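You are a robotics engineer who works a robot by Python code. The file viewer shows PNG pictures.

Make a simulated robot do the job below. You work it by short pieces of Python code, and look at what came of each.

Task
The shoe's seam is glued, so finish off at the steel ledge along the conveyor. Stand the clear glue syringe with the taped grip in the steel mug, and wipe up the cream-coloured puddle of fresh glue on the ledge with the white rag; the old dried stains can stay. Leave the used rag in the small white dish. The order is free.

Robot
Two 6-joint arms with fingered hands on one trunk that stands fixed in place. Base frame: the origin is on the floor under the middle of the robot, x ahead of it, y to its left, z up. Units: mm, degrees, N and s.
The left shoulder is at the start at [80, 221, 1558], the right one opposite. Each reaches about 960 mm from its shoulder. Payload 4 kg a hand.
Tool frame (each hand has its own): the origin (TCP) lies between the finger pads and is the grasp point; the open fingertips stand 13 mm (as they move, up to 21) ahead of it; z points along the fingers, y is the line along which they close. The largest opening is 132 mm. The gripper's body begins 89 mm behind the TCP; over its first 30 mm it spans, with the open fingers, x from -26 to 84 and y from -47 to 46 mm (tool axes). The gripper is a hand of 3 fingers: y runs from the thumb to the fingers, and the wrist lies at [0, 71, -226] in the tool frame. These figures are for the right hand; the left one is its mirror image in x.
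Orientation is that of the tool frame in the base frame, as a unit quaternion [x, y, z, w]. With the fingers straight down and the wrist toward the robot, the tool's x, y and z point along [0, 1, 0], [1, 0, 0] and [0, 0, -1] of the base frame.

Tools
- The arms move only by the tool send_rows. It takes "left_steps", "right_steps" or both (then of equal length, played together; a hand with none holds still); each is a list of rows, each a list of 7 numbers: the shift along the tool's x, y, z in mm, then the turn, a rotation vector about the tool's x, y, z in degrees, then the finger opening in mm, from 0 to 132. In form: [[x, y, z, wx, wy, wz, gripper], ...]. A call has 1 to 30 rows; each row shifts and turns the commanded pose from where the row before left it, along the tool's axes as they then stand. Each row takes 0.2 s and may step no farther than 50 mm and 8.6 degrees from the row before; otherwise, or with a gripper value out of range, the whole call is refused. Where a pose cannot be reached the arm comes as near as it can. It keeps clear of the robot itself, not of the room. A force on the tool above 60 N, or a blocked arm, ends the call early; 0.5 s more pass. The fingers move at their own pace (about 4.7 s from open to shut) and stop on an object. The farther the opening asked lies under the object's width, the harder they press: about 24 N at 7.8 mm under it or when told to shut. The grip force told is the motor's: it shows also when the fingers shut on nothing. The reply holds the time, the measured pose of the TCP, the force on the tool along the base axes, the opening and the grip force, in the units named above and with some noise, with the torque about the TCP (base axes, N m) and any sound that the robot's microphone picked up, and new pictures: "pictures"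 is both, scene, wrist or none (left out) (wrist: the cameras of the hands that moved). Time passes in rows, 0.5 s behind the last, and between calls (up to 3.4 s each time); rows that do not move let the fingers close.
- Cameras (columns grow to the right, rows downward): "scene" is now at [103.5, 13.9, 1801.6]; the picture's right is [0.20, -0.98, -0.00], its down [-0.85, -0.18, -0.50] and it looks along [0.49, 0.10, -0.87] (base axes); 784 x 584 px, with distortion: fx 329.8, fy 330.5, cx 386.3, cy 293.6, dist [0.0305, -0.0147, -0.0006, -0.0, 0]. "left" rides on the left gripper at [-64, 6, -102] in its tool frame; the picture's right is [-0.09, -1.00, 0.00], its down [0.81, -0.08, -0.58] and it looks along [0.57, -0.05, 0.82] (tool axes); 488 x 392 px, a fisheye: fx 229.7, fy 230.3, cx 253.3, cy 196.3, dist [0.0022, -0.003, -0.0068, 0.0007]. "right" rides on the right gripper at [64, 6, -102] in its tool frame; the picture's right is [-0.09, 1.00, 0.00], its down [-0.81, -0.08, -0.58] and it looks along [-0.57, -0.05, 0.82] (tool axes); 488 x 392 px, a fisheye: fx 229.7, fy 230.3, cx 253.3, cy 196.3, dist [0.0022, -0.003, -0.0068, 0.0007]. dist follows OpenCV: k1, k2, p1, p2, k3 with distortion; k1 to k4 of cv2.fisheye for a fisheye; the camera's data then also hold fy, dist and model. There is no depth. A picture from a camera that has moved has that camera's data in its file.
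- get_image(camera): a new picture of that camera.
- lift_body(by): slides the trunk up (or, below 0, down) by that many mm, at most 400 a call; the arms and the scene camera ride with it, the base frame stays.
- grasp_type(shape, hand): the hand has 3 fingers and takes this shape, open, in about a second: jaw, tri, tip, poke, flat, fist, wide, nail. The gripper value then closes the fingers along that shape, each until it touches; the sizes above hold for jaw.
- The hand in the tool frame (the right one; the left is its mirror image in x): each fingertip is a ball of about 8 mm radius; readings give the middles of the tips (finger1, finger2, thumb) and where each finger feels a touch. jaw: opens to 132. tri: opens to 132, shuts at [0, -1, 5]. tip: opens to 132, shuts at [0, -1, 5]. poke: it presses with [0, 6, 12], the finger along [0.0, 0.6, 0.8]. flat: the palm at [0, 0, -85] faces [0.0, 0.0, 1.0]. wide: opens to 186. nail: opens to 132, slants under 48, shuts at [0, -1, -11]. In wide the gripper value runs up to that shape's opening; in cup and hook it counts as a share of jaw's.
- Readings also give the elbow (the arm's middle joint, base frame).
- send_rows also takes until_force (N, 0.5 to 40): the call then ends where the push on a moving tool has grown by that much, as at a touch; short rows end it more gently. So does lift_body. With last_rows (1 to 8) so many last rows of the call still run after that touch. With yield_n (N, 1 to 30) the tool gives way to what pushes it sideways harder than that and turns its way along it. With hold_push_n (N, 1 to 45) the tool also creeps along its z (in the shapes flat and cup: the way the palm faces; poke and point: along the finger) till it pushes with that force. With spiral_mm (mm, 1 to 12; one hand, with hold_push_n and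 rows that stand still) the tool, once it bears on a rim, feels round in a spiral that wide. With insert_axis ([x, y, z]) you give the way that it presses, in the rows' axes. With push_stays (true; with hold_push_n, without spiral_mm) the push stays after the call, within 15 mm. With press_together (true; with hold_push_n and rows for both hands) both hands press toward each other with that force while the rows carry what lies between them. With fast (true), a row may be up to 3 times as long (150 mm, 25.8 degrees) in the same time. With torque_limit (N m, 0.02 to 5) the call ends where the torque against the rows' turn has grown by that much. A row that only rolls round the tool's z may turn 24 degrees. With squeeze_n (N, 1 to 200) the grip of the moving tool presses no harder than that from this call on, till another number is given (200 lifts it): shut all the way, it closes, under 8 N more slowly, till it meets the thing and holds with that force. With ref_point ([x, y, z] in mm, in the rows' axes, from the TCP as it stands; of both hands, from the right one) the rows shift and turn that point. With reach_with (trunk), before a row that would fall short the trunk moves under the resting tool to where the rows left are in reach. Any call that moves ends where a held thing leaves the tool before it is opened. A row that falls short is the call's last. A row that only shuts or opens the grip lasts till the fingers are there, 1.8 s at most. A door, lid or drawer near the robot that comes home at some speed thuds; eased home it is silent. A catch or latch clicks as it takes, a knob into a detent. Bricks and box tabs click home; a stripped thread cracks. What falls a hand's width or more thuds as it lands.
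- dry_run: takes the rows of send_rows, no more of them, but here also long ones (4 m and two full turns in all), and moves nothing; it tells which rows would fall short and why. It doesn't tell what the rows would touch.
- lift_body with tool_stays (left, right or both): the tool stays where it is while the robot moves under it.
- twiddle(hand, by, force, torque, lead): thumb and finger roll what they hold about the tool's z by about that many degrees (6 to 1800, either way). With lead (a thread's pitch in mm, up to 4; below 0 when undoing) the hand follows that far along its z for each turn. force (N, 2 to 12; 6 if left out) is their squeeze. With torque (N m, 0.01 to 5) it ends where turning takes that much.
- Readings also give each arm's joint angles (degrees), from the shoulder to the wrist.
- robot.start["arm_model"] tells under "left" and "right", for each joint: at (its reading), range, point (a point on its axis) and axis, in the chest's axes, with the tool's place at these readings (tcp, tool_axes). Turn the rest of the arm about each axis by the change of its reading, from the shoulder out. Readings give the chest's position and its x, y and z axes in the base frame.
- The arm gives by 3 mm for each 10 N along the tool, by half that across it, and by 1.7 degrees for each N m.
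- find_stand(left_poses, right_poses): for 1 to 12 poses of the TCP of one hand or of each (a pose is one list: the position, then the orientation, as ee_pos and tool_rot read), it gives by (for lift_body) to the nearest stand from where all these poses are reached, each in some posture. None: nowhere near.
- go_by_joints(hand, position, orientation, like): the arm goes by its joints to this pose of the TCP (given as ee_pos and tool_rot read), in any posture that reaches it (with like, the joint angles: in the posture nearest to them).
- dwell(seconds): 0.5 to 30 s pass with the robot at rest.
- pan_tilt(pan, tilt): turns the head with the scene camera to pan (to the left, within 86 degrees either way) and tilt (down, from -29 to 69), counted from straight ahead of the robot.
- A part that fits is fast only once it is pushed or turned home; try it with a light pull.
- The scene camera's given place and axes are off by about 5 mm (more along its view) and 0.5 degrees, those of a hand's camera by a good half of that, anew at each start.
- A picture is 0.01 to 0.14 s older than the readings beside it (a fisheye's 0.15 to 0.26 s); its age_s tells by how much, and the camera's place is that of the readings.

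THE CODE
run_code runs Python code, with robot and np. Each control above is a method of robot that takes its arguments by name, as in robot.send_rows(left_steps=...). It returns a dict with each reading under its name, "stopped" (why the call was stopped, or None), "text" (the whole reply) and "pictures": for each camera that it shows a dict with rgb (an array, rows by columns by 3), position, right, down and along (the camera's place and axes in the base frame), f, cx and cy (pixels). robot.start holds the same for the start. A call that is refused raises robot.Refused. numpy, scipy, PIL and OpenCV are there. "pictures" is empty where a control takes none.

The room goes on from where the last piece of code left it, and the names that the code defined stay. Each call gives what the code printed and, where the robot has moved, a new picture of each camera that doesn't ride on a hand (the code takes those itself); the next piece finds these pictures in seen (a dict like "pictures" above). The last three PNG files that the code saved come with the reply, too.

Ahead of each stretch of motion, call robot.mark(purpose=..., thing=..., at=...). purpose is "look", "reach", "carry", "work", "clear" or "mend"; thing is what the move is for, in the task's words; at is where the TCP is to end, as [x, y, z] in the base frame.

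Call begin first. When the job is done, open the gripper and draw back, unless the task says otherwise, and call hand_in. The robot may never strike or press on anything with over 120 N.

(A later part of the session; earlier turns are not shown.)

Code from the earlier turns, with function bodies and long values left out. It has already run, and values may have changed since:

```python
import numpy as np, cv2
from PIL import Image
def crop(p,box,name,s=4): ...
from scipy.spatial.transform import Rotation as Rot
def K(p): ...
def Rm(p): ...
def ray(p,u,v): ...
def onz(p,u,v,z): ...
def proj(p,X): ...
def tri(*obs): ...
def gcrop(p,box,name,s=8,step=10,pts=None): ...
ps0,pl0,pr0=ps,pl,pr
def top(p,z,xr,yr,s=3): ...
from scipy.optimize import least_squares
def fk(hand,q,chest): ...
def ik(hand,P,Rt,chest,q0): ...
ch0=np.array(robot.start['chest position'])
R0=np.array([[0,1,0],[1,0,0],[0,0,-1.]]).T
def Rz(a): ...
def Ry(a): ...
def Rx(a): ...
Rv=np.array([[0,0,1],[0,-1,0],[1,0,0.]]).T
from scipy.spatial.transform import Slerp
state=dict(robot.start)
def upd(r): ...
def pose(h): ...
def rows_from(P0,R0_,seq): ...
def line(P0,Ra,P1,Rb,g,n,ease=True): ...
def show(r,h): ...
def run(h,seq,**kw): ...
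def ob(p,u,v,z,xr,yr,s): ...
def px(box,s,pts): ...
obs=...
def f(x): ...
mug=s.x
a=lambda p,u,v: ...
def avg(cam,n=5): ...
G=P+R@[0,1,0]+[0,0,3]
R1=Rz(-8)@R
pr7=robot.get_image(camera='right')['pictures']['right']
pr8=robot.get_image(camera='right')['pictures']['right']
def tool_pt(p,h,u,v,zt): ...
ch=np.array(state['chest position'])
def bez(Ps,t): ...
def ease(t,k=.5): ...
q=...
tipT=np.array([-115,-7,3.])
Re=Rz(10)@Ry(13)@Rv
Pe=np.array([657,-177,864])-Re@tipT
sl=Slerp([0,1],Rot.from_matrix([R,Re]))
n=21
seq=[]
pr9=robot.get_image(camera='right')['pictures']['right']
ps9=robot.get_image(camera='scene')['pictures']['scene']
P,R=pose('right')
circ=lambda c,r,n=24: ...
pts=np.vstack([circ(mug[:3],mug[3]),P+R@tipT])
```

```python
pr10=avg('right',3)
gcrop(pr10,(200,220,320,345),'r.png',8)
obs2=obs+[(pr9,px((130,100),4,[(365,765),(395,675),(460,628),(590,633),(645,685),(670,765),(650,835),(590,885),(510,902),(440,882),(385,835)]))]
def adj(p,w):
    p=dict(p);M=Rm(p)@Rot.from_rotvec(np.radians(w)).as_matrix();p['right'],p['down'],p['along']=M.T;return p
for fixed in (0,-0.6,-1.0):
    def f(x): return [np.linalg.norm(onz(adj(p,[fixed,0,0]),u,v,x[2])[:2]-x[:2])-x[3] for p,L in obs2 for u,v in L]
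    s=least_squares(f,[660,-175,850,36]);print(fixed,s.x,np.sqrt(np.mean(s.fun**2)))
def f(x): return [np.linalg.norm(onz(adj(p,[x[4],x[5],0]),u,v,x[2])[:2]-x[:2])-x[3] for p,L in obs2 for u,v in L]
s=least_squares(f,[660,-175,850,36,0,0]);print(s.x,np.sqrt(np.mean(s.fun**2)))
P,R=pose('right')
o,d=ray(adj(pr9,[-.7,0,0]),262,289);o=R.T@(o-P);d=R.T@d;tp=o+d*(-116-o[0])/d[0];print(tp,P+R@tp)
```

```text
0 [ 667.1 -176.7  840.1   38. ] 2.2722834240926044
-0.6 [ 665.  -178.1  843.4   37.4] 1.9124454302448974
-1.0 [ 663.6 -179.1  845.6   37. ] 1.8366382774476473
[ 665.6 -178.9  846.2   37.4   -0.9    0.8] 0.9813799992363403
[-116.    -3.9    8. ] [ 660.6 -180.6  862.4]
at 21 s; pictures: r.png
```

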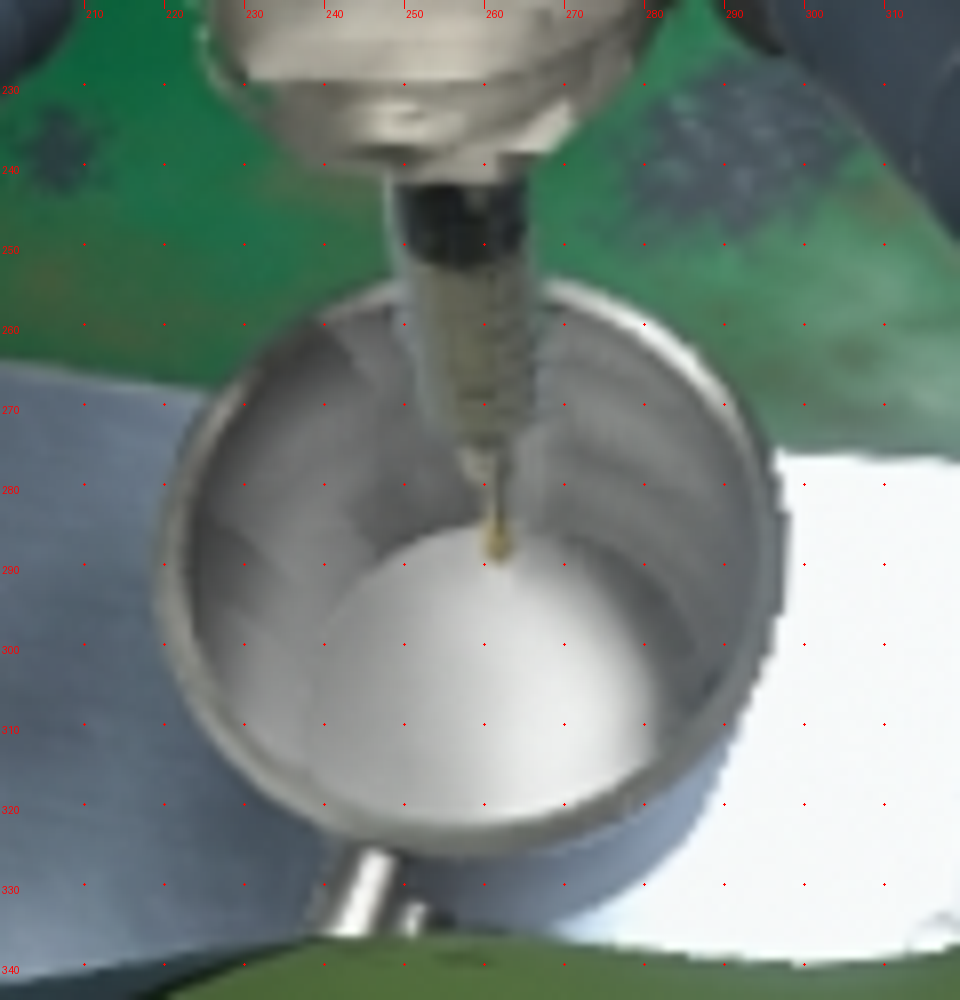

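```python
mug=np.array([665.6,-178.9,846.2,37.4])
robot.mark(purpose='carry',thing='glue syringe',at=[675,-179.5,873])
P,R=pose('right')
r=run('right',line(P,R,[675,-179.5,886],R,0,7))
P,R=pose('right')
r=run('right',line(P,R,[675,-179.5,873],R,0,3,ease=False),until_force=2.5)
pr11=robot.get_image(camera='right')['pictures']['right']
ps11=robot.get_image(camera='scene')['pictures']['scene']
gcrop(pr11,(130,90,380,340),'r.png',4)
gcrop(ps11,(440,230,560,350),'a.png',8)
```

```text
stopped None t 22.4
  right_ee_pos [675.9, -178.6, 885.2]
  right_tool_rot [0.78, 0.069, 0.619, -0.055]
  right_ft_force [-0.8, 0.9, -0.8]
  right_ft_torque [0.01, -0.01, 0.01]
  right_grip_width 8.4
  right_grip_force 5.2
  right_shape jaw
  right_fingertips [[11.7, 12.8, 5.0], [-11.9, 9.4, 5.8], [-0.6, -12.9, 4.0]]
  right_touch [[12.1, 7.6, 5.7], [-10.6, 3.6, 4.8], [-0.1, -6.3, 3.6]]
  right_joint angles [9.6, 9.6, 0.0, 55.6, 93.1, -59.1, -14.5]
  right_elbow [181.0, -237.4, 1116.4]
  right joints allow a turn about the tool's z of [80.0, -240.0]
  chest [4.6, 0.4, 1479.4]
["right joints allow a turn about the tool's z of: [80.0, -240.0]"]
stopped None t 23.7
  right_ee_pos [674.8, -179.4, 874.0]
  right_tool_rot [0.78, 0.069, 0.619, -0.055]
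  right_ft_force [0.5, -0.1, -0.3]
  right_ft_torque [0.0, 0.0, -0.01]
  right_grip_width 8.4
  right_grip_force 4.8
  right_shape jaw
  right_fingertips [[11.7, 12.8, 5.0], [-11.9, 9.4, 5.8], [-0.6, -12.9, 4.0]]
  right_touch [[10.8, 7.4, 5.4], [-11.8, 3.8, 4.6], [0.1, -5.3, 3.6]]
  right_joint angles [9.7, 10.8, 0.0, 51.8, 94.6, -59.4, -17.6]
  right_elbow [186.7, -238.2, 1121.1]
  right joints allow a turn about the tool's z of [80.0, -240.0]
  chest [4.4, 0.4, 1479.4]
["right joints allow a turn about the tool's z of: [80.0, -240.0]"]
at 24 s; pictures: scene, r.png, a.png
```

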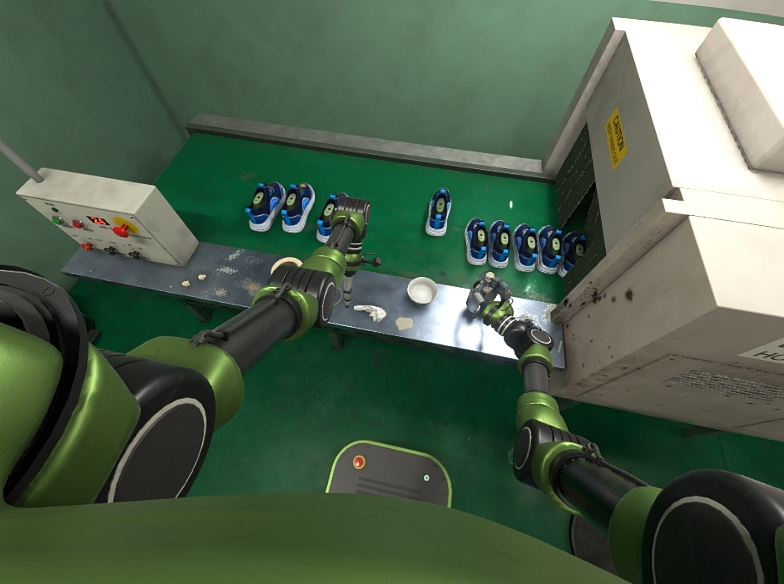

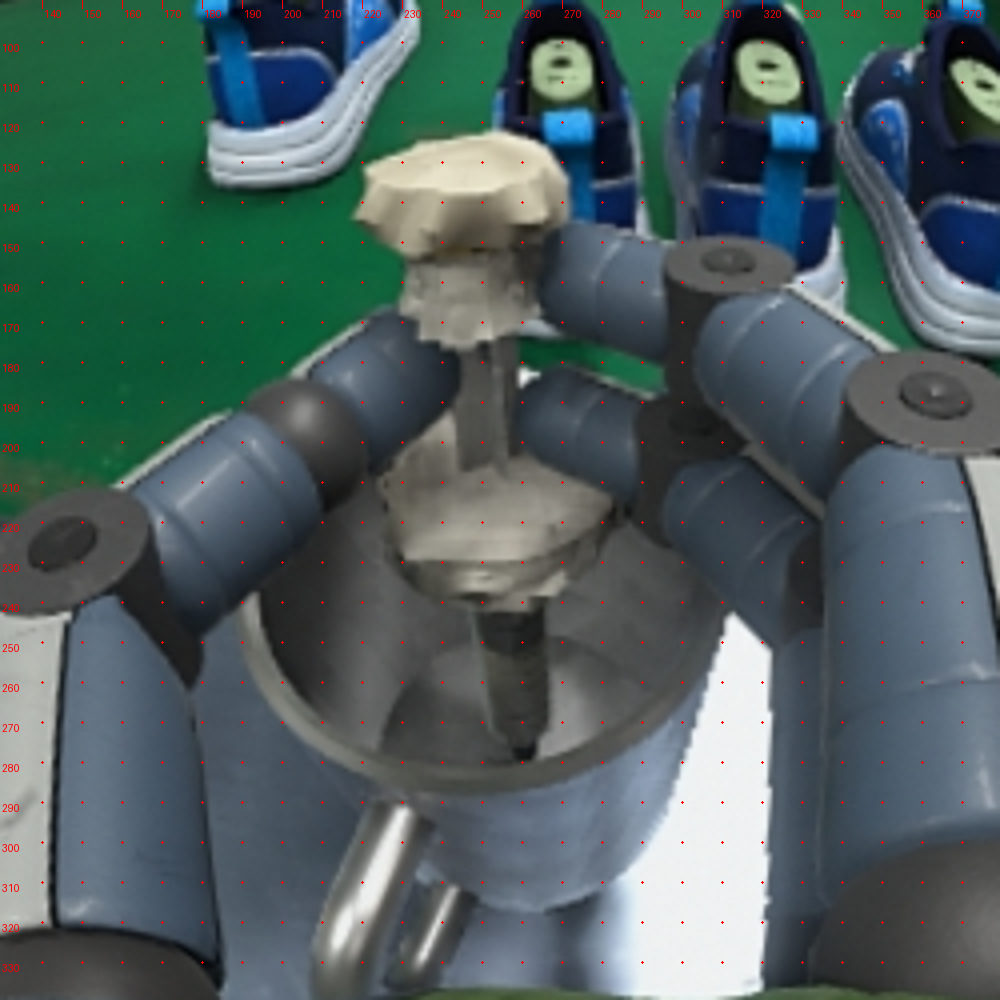

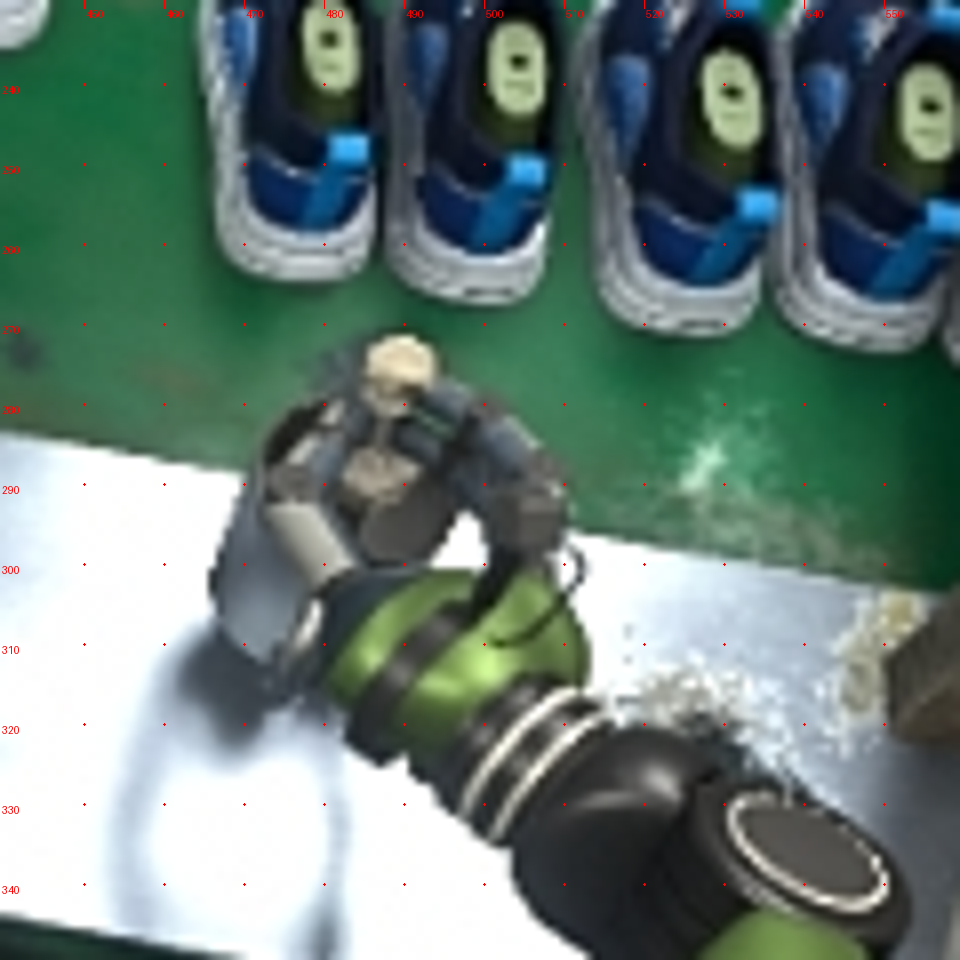

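```python
robot.mark(purpose='clear',thing='glue syringe',at=[570,-205,1000])
P,R=pose('right')
r=run('right',[(P,R,14),(P,R,46)])
pr12=robot.get_image(camera='right')['pictures']['right']
gcrop(pr12,(130,90,380,340),'r.png',4)
```

```text
stopped None t 25.0
  right_ee_pos [675.1, -179.8, 874.1]
  right_tool_rot [0.781, 0.069, 0.619, -0.055]
  right_ft_force [-0.5, -0.3, 0.2]
  right_mean force [-0.13, 0.01, -0.25]
  right_ft_torque [0.01, -0.02, 0.0]
  right_grip_width 44.4
  right_grip_force 0.0
  right_shape jaw
  right_fingertips [[11.6, 31.8, 4.9], [-11.9, 30.2, 6.2], [0.7, -32.4, 4.4]]
  right_joint angles [9.8, 10.8, 0.0, 51.8, 94.5, -59.4, -17.5]
  right_elbow [186.7, -238.2, 1121.1]
  right joints allow a turn about the tool's z of [80.0, -240.0]
  chest [4.5, 0.5, 1479.4]
["right joints allow a turn about the tool's z of: [80.0, -240.0]"]
at 25 s; pictures: scene, r.png
```

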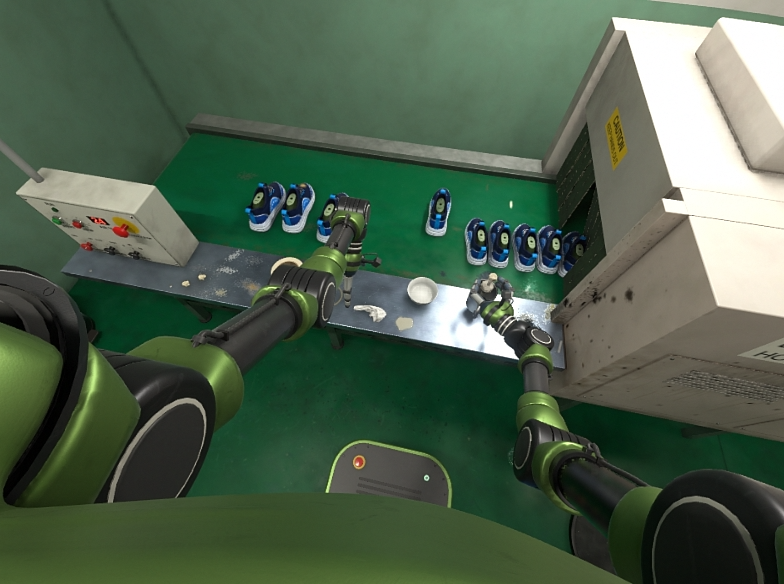

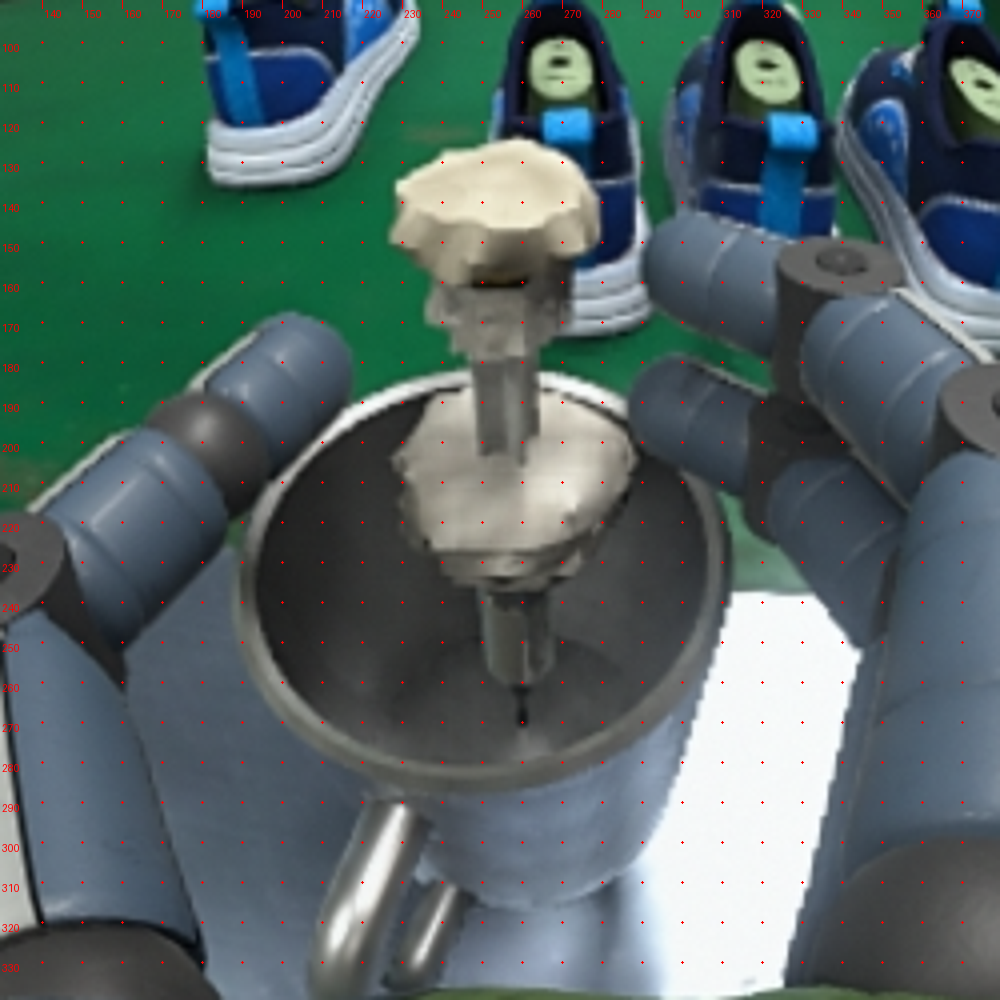

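```python
pl2=avg('left',3);ps3=avg('scene',5)
gcrop(pl2,(230,0,370,140),'l.png',7)
top(ps3,749,(480,760),(-80,280),4).save('a.png')
W=Image.new('RGB',(1000,1400))
W.paste(top(pl0,750,(490,630),(60,260),5),(0,0));W.paste(top(pl2,750,(490,630),(60,260),5),(0,700));W.save('r.png')
print(pl2['position'])
```

```text
[605.5 155.9 966.9]
at 25 s; pictures: l.png, a.png, r.png
```

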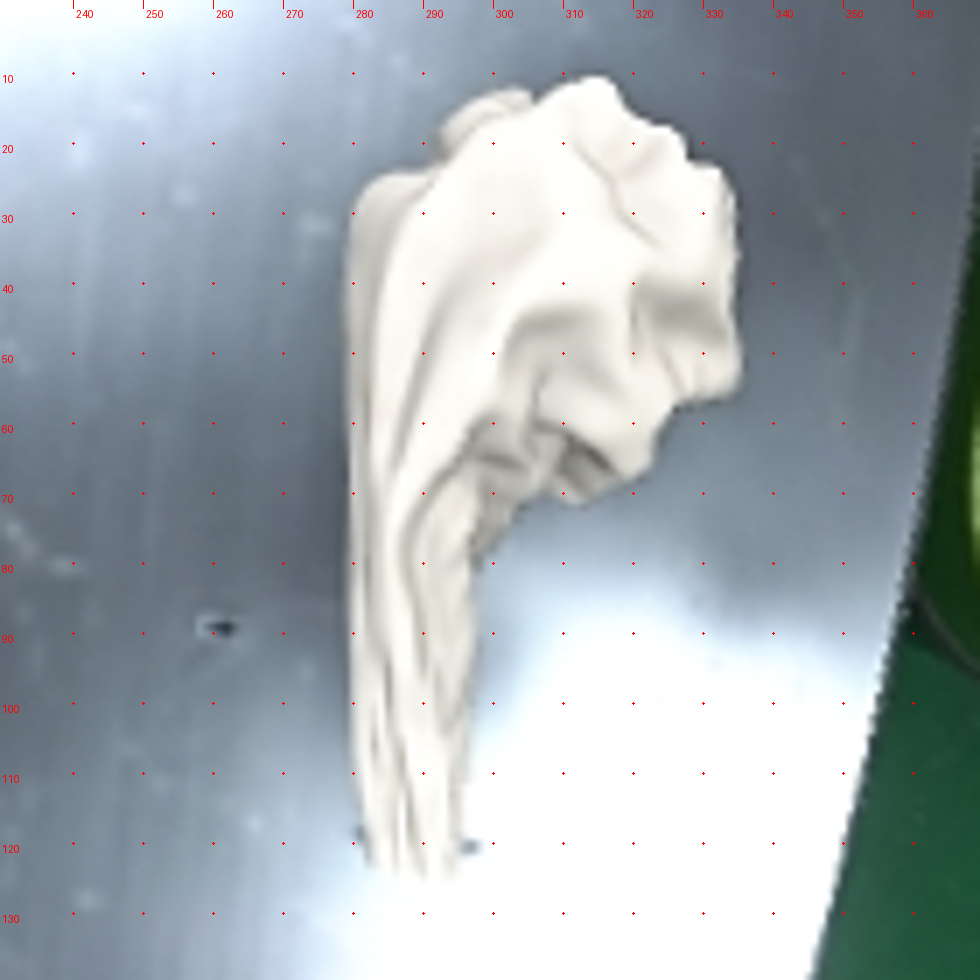

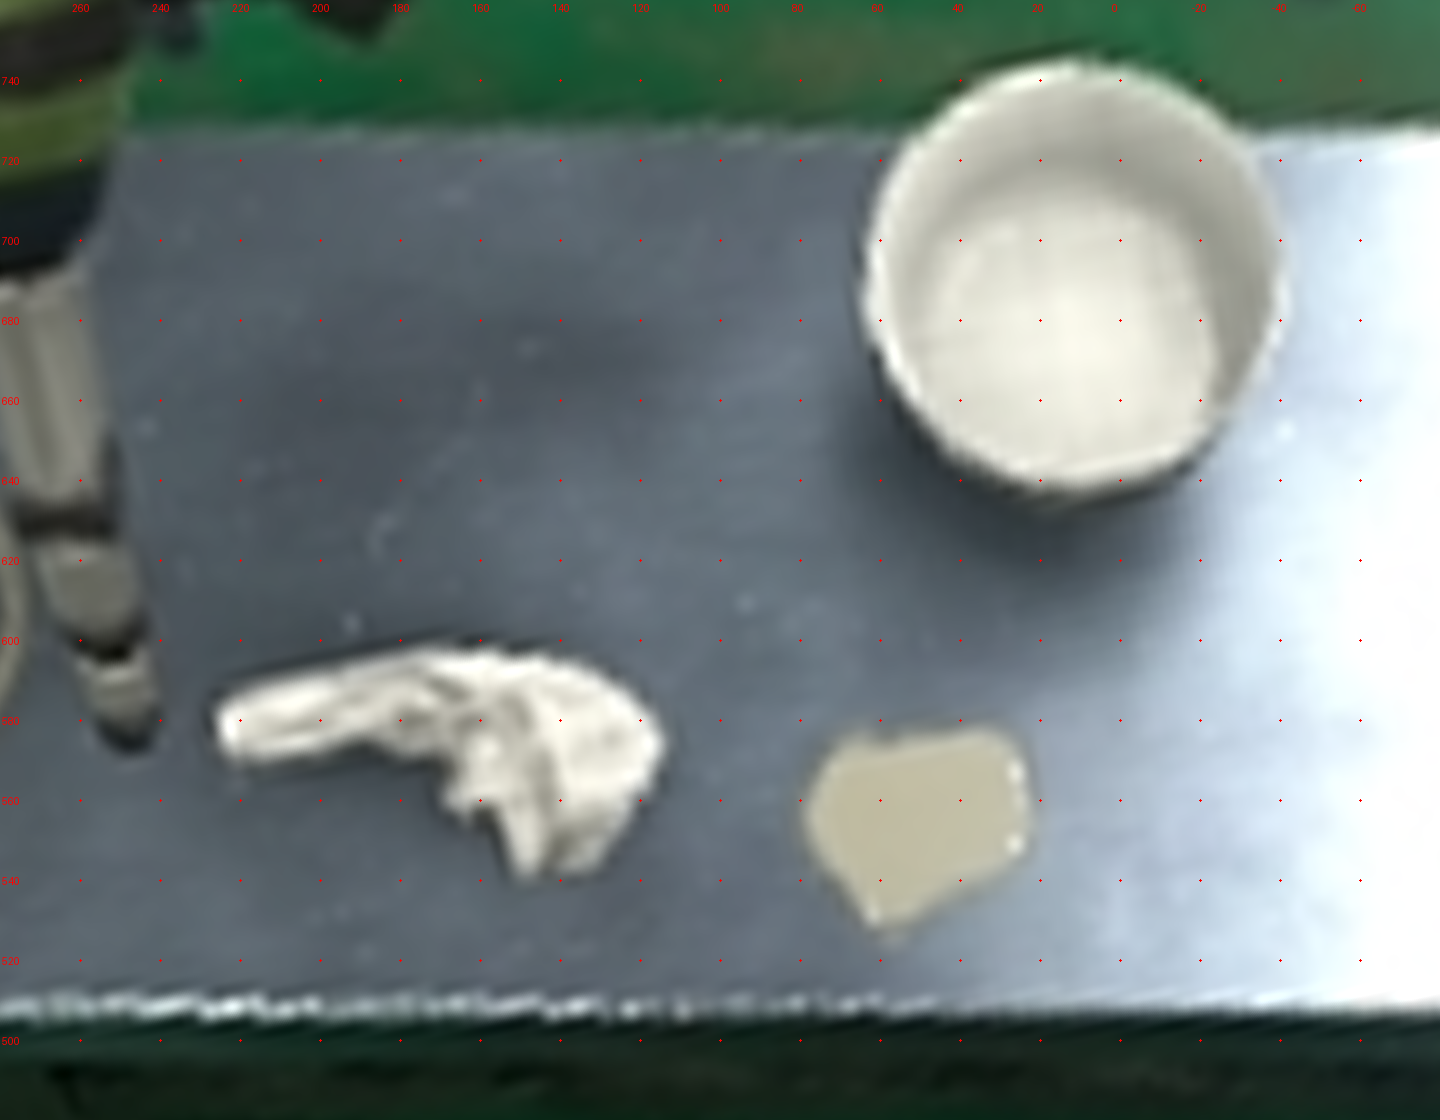

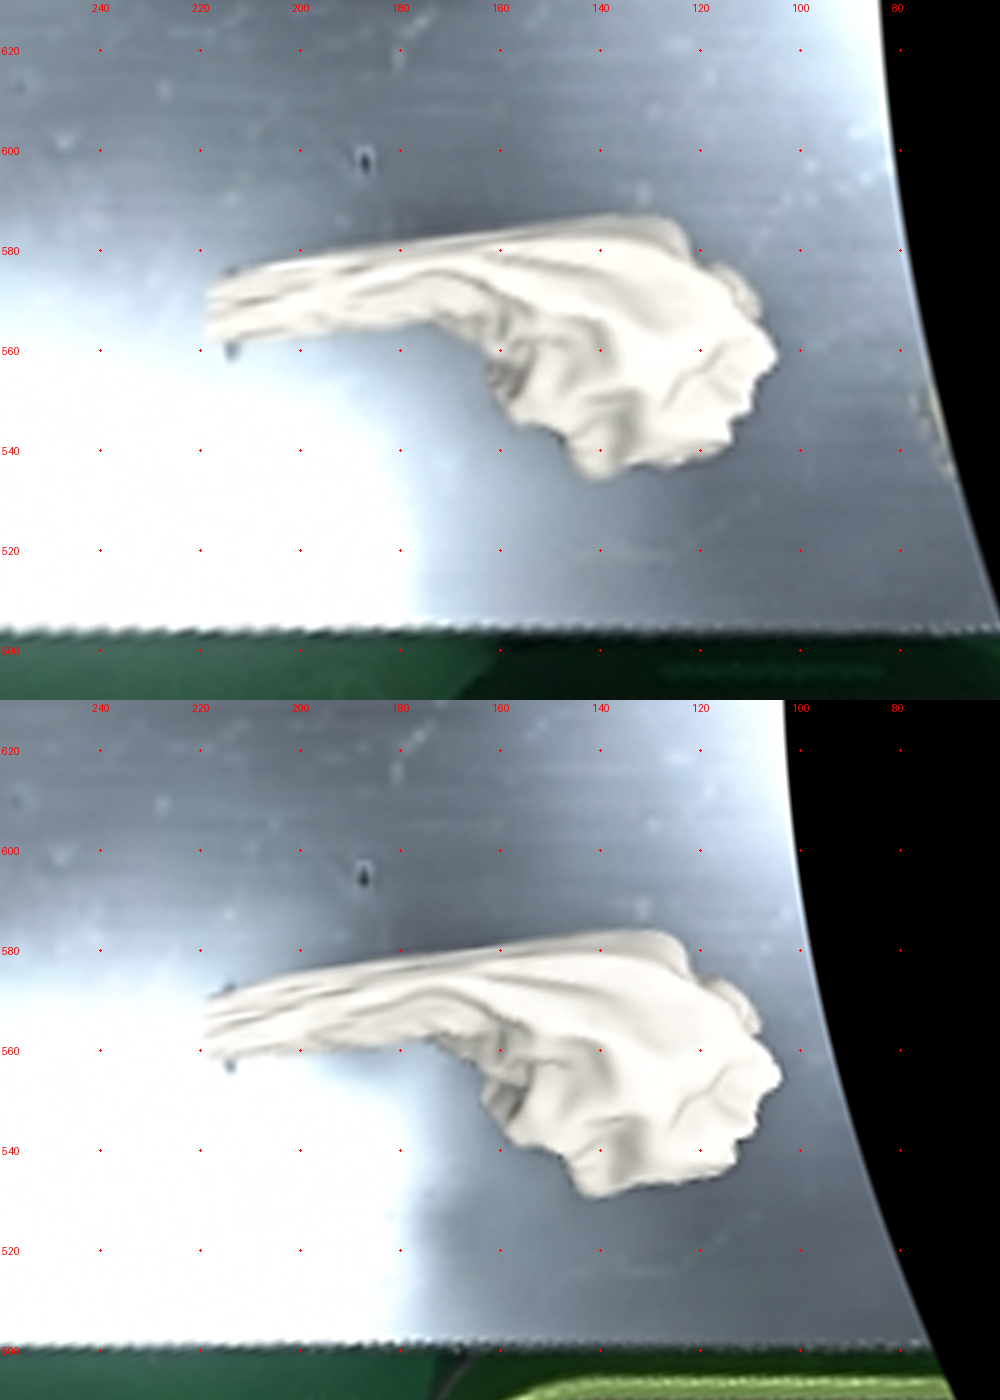

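```python
robot.mark(purpose='clear',thing='glue syringe',at=[560,-240,1000])
P,R=pose('right');n=10
seq=[(bez([P,P+R@[6,0,-55],[575,-215,940],[560,-240,1000]],ease(i/n)),R,48 if i<3 else 80) for i in range(1,n+1)]
r=run('right',seq)
for dz in (-150,-160,-170):
    print(dz)
    for Pp,yaw in (([561,135,771],5),([561,135,785],5),([530,100,771],10),([525,90,771],20),([565,-5,771],10),([565,-5,771],20),([565,-5,771],30)):
        q,e=ik('left',np.array(Pp),Rz(yaw)@R0,ch0+[0,0,dz],robot.start['left_joint angles']);print('  ',Pp,yaw,q,round(e,1))
if r is not None:
    robot.mark(purpose='reach',thing='white rag',at=[561,135,771])
    P,R=pose('left');Rl=Rz(5)@R0
    seq=line(P,R,[561,137,848],Rl,78,7)
    seq=[(np.array([p[0],p[1],848+(P[2]-848)*(1-(i+1)/7)**2]),Rr,g) for i,(p,Rr,g) in enumerate(seq)]
    r=run('left',seq)
    pl3=robot.get_image(camera='left')['pictures']['left']
    crop(pl3,(0,0,488,392),'l.png',2)
    W=Image.new('RGB',(1300,1400))
    W.paste(top(pl2,750,(490,630),(0,260),5),(0,0));W.paste(top(pl3,750,(490,630),(0,260),5),(0,700));W.save('a.png')
    crop(robot.get_image(camera='right')['pictures']['right'],(0,0,488,392),'r.png',2)
```

```text
stopped None t 27.7
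  right_ee_pos [560.5, -240.5, 998.4]
  right_tool_rot [0.78, 0.069, 0.619, -0.054]
  right_ft_force [0.1, 0.1, -0.4]
  right_ft_torque [-0.02, 0.02, 0.01]
  right_grip_width 80.2
  right_grip_force 0.0
  right_shape jaw
  right_fingertips [[11.8, 47.9, 5.2], [-12.6, 48.1, 5.6], [-0.3, -48.5, 4.2]]
  right_joint angles [24.9, -11.7, 0.0, 99.0, 80.5, -75.5, 8.1]
  right_elbow [42.2, -206.3, 1103.1]
  right joints allow a turn about the tool's z of [100.0, -230.0]
  chest [2.7, -0.4, 1479.6]
["right joints allow a turn about the tool's z of: [100.0, -230.0]"]
-150
   [561, 135, 771] 5 [  -8.2   33.1    0.    42.9    9.3 -115.    14.2] 1.7
   [561, 135, 785] 5 [  -8.3   35.5    0.    39.5    9.5 -115.    14.5] 12.2
   [530, 100, 771] 10 [ -11.9   27.1    0.    51.9   15.6 -115.    24.7] 10.7
   [525, 90, 771] 20 [ -11.8   24.5    0.    57.1   22.  -115.    35.4] 2.4
   [565, -5, 771] 10 [-21.   49.5   0.   12.1  19.5 -96.5  27.1] 1.6
   [565, -5, 771] 20 [-20.1  43.9   0.   23.2  24.8 -98.9  36.9] 0.0
   [565, -5, 771] 30 [-19.2  39.5   0.   31.6  29.5 -98.6  46.4] 0.0
-160
   [561, 135, 771] 5 [  -8.3   34.7    0.    40.8    9.4 -115.    14.5] 9.3
   [561, 135, 785] 5 [  -8.3   38.5    0.    34.9    9.5 -115.    14.5] 19.1
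   [530, 100, 771] 10 [ -12.1   26.6    0.    53.6   15.9 -115.    25.6] 18.5
   [525, 90, 771] 20 [ -12.    23.7    0.    59.4   22.4 -115.    36.6] 9.5
   [565, -5, 771] 10 [ -21.    45.1    0.    22.8   19.9 -102.8   29.3] 0.0
   [565, -5, 771] 20 [ -20.1   41.2    0.    30.3   25.1 -102.9   38.8] 0.0
   [565, -5, 771] 30 [ -19.2   37.9    0.    36.5   29.8 -101.4   48. ] 0.0
-170
   [561, 135, 771] 5 [  -8.3   37.2    0.    37.     9.5 -115.    14.6] 16.5
   [561, 135, 785] 5 [  -8.3   42.3    0.    28.9    9.4 -115.    14.3] 25.1
   [530, 100, 771] 10 [ -12.2   25.3    0.    56.9   16.3 -115.    26.7] 26.1
   [525, 90, 771] 20 [ -12.1   22.7    0.    62.2   22.8 -115.    37.9] 16.3
   [565, -5, 771] 10 [ -21.    42.4    0.    29.9   20.3 -107.    30.9] 0.0
   [565, -5, 771] 20 [ -20.1   39.5    0.    35.3   25.5 -105.9   40.2] 0.0
   [565, -5, 771] 30 [ -19.2   36.7    0.    40.4   30.1 -103.8   49.4] 0.0
NOT RUN: left hand would fall short: row 4, 6 (row 4: joint 5 at its end (1 is at the shoulder); short by 17.0 mm and 1.0 degrees; the last pose is in reach with the trunk moved by 50.0 mm; with reach_with the robot looks for a place from which the rows are in reach)
left fingertips at the last pose, as now bent (base frame): [[635.0, 131.0, 845.0], [633.0, 155.0, 845.0], [485.0, 130.0, 845.0]]
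at 28 s; pictures: scene, l.png, a.png, r.png
```

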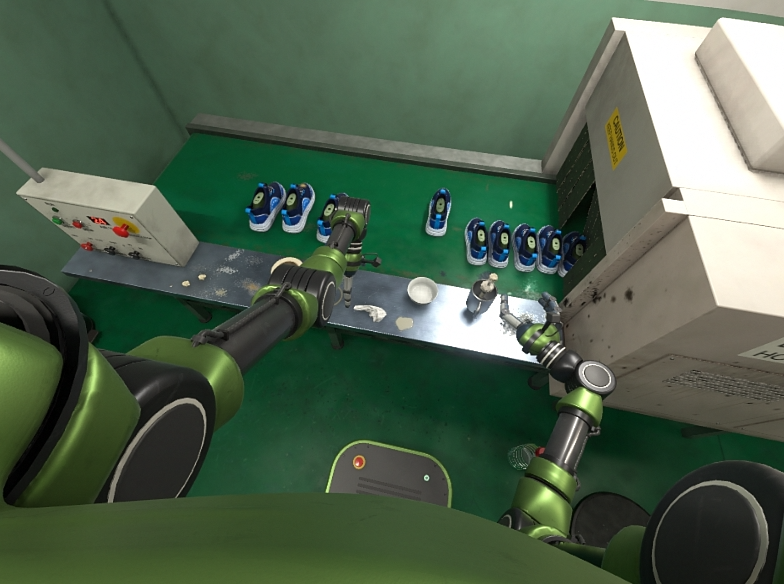

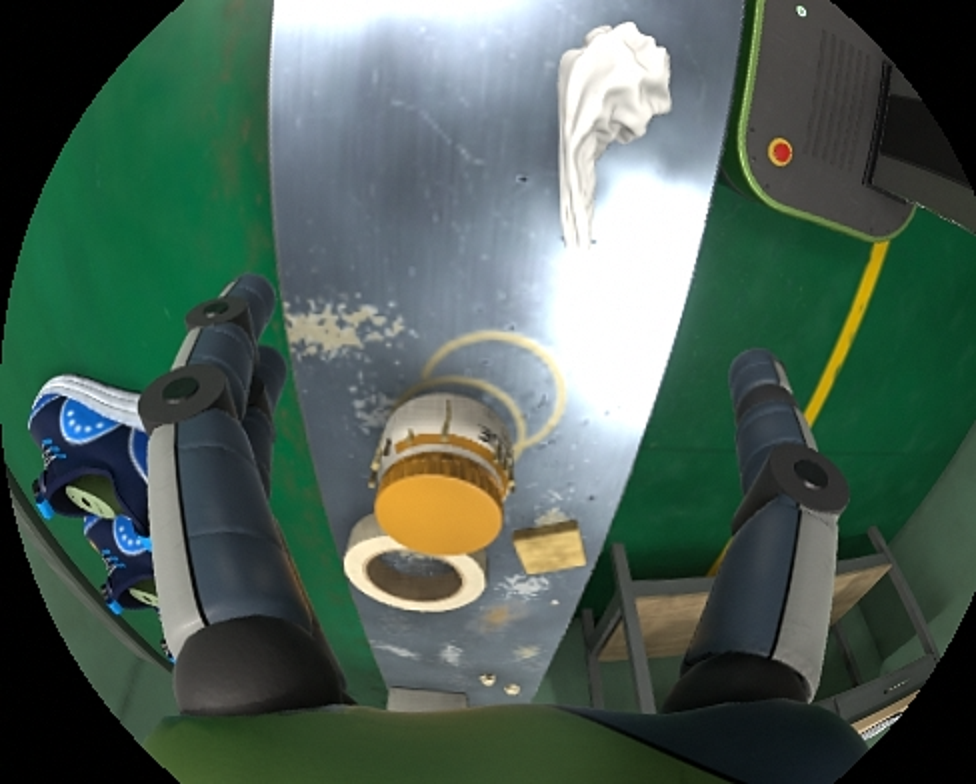

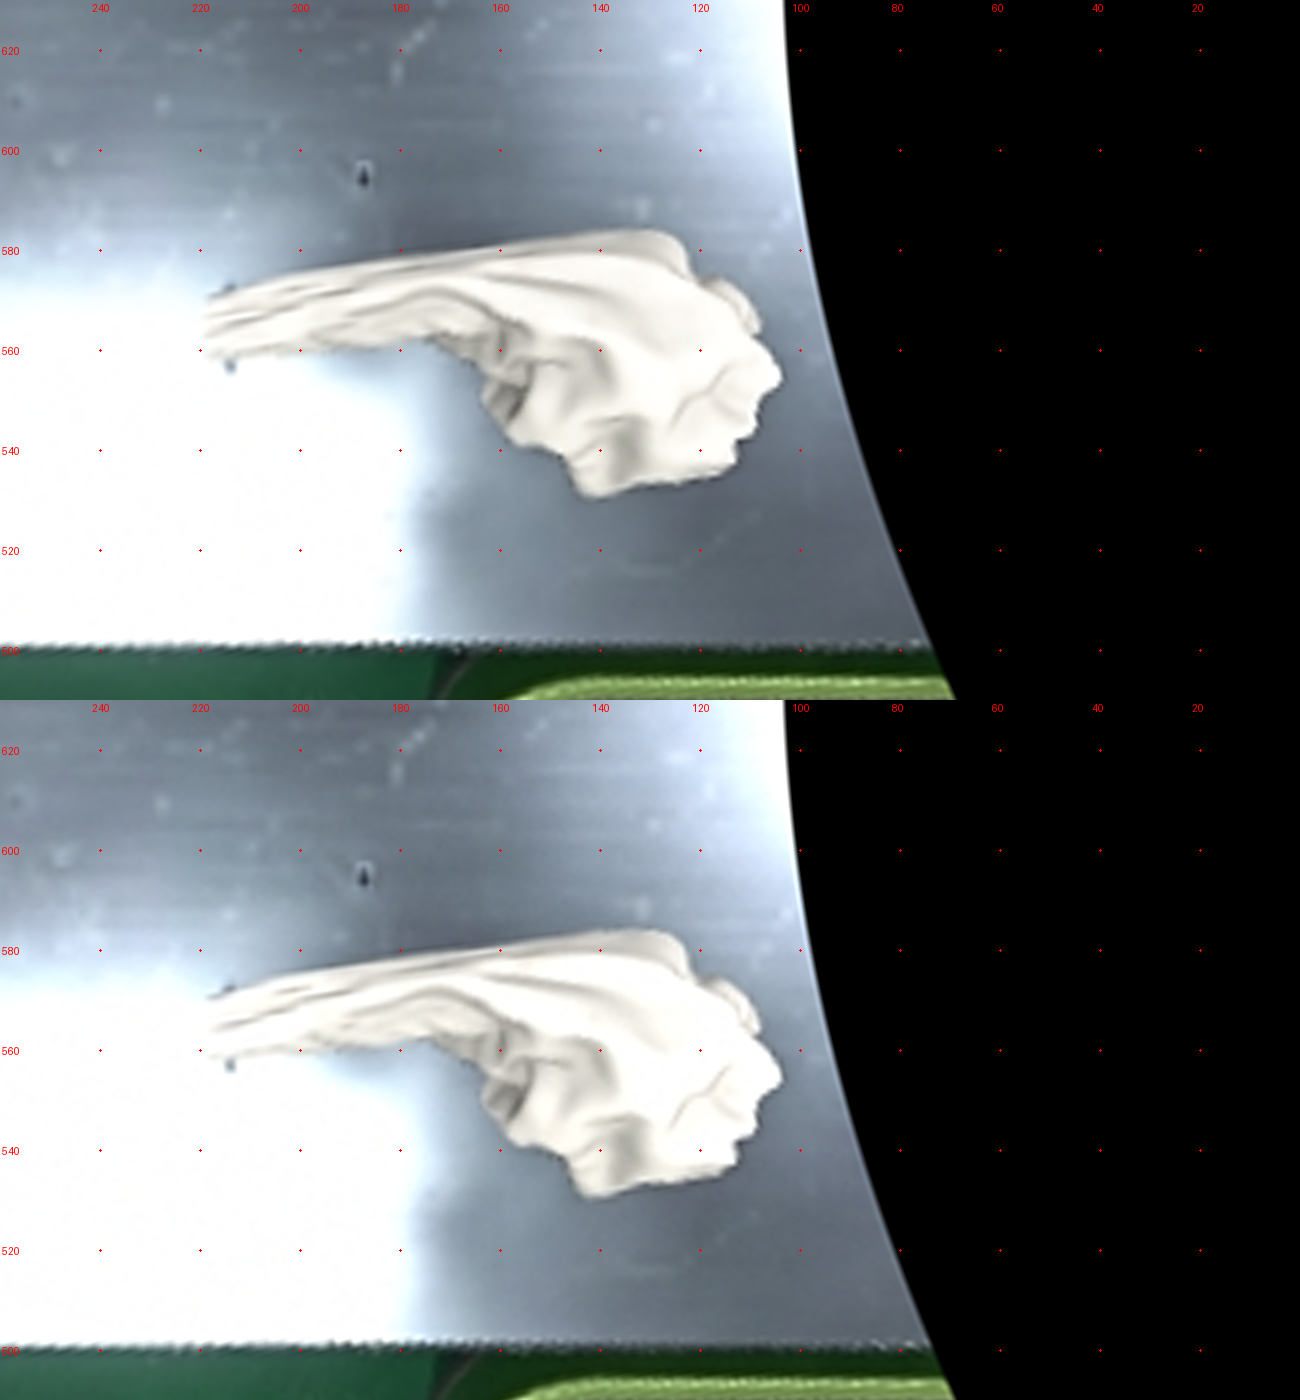

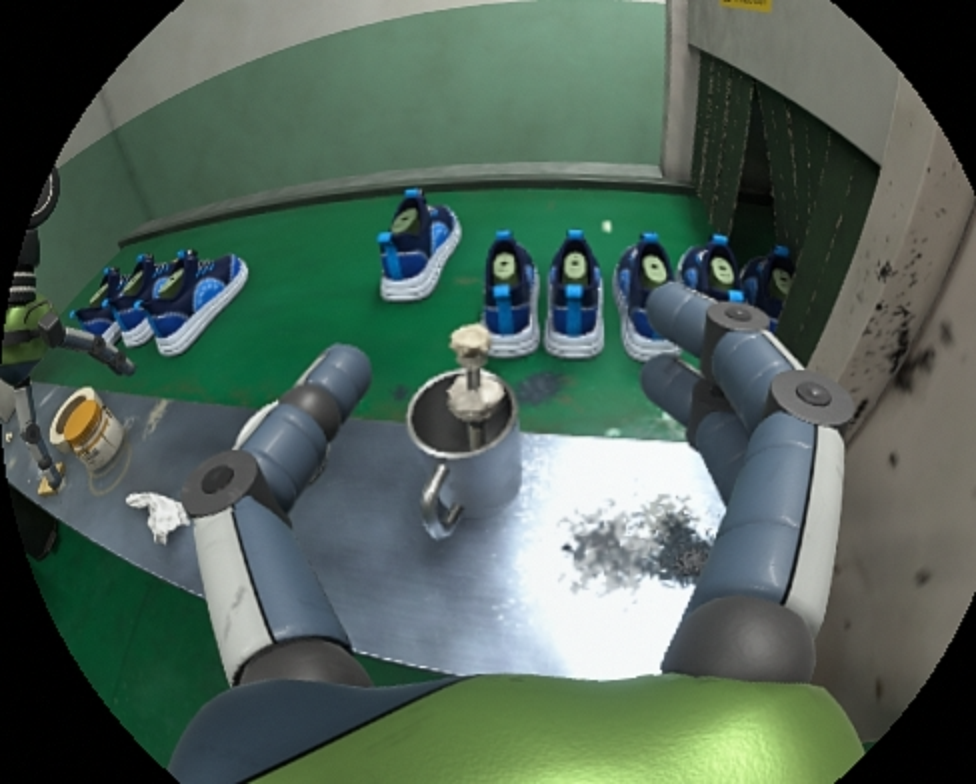

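```python
robot.mark(purpose='reach',thing='white rag',at=[561,135,771])
P,R=pose('left');Rl=Rz(6)@Ry(-2)@R0
seq=line(P,R,[561,137,832],Rl,76,7)
seq=[(np.array([p[0],p[1],832+(P[2]-832)*(1-(i+1)/7)**1.5]),Rr,g) for i,(p,Rr,g) in enumerate(seq)]
r=run('left',seq)
```

```text
stopped None t 30.4
  left_ee_pos [558.9, 135.5, 832.1]
  left_tool_rot [0.669, 0.743, 0.012, 0.012]
  left_ft_force [0.5, 0.8, -1.2]
  left_ft_torque [0.0, 0.01, -0.01]
  left_grip_width 76.7
  left_grip_force 0.1
  left_shape jaw
  left_fingertips [[-11.4, 45.7, 5.4], [12.2, 45.5, 6.3], [0.3, -46.9, 2.9]]
  left_joint angles [-8.1, 30.0, 0.0, 47.2, 9.6, -114.0, 15.1]
  left_elbow [296.6, 190.3, 1174.0]
  left joints allow a turn about the tool's z of [190.0, -150.0]
  chest [2.5, -0.7, 1479.6]
["left joints allow a turn about the tool's z of: [190.0, -150.0]"]
at 30 s; pictures: scene
```

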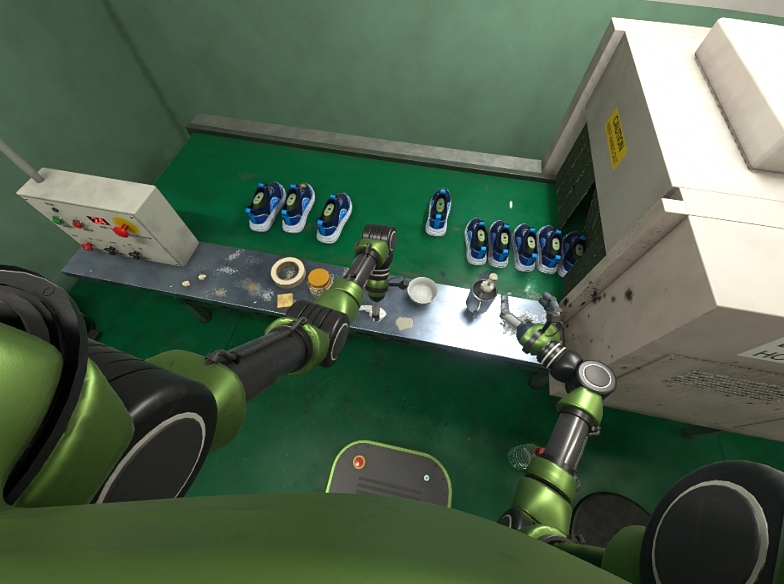

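```python
pl3=avg('left',3)
crop(pl3,(0,0,488,392),'l.png',2)
W=Image.new('RGB',(1300,1400))
W.paste(top(pl2,750,(490,630),(0,260),5),(0,0));W.paste(top(pl3,750,(490,630),(0,260),5),(0,700));W.save('a.png')
prr=avg('right',3)
gcrop(prr,(40,220,120,300),'r.png',12)
print(pl3['position'])
```

```text
[569.8  72.  933.7]
at 30 s; pictures: l.png, a.png, r.png
```

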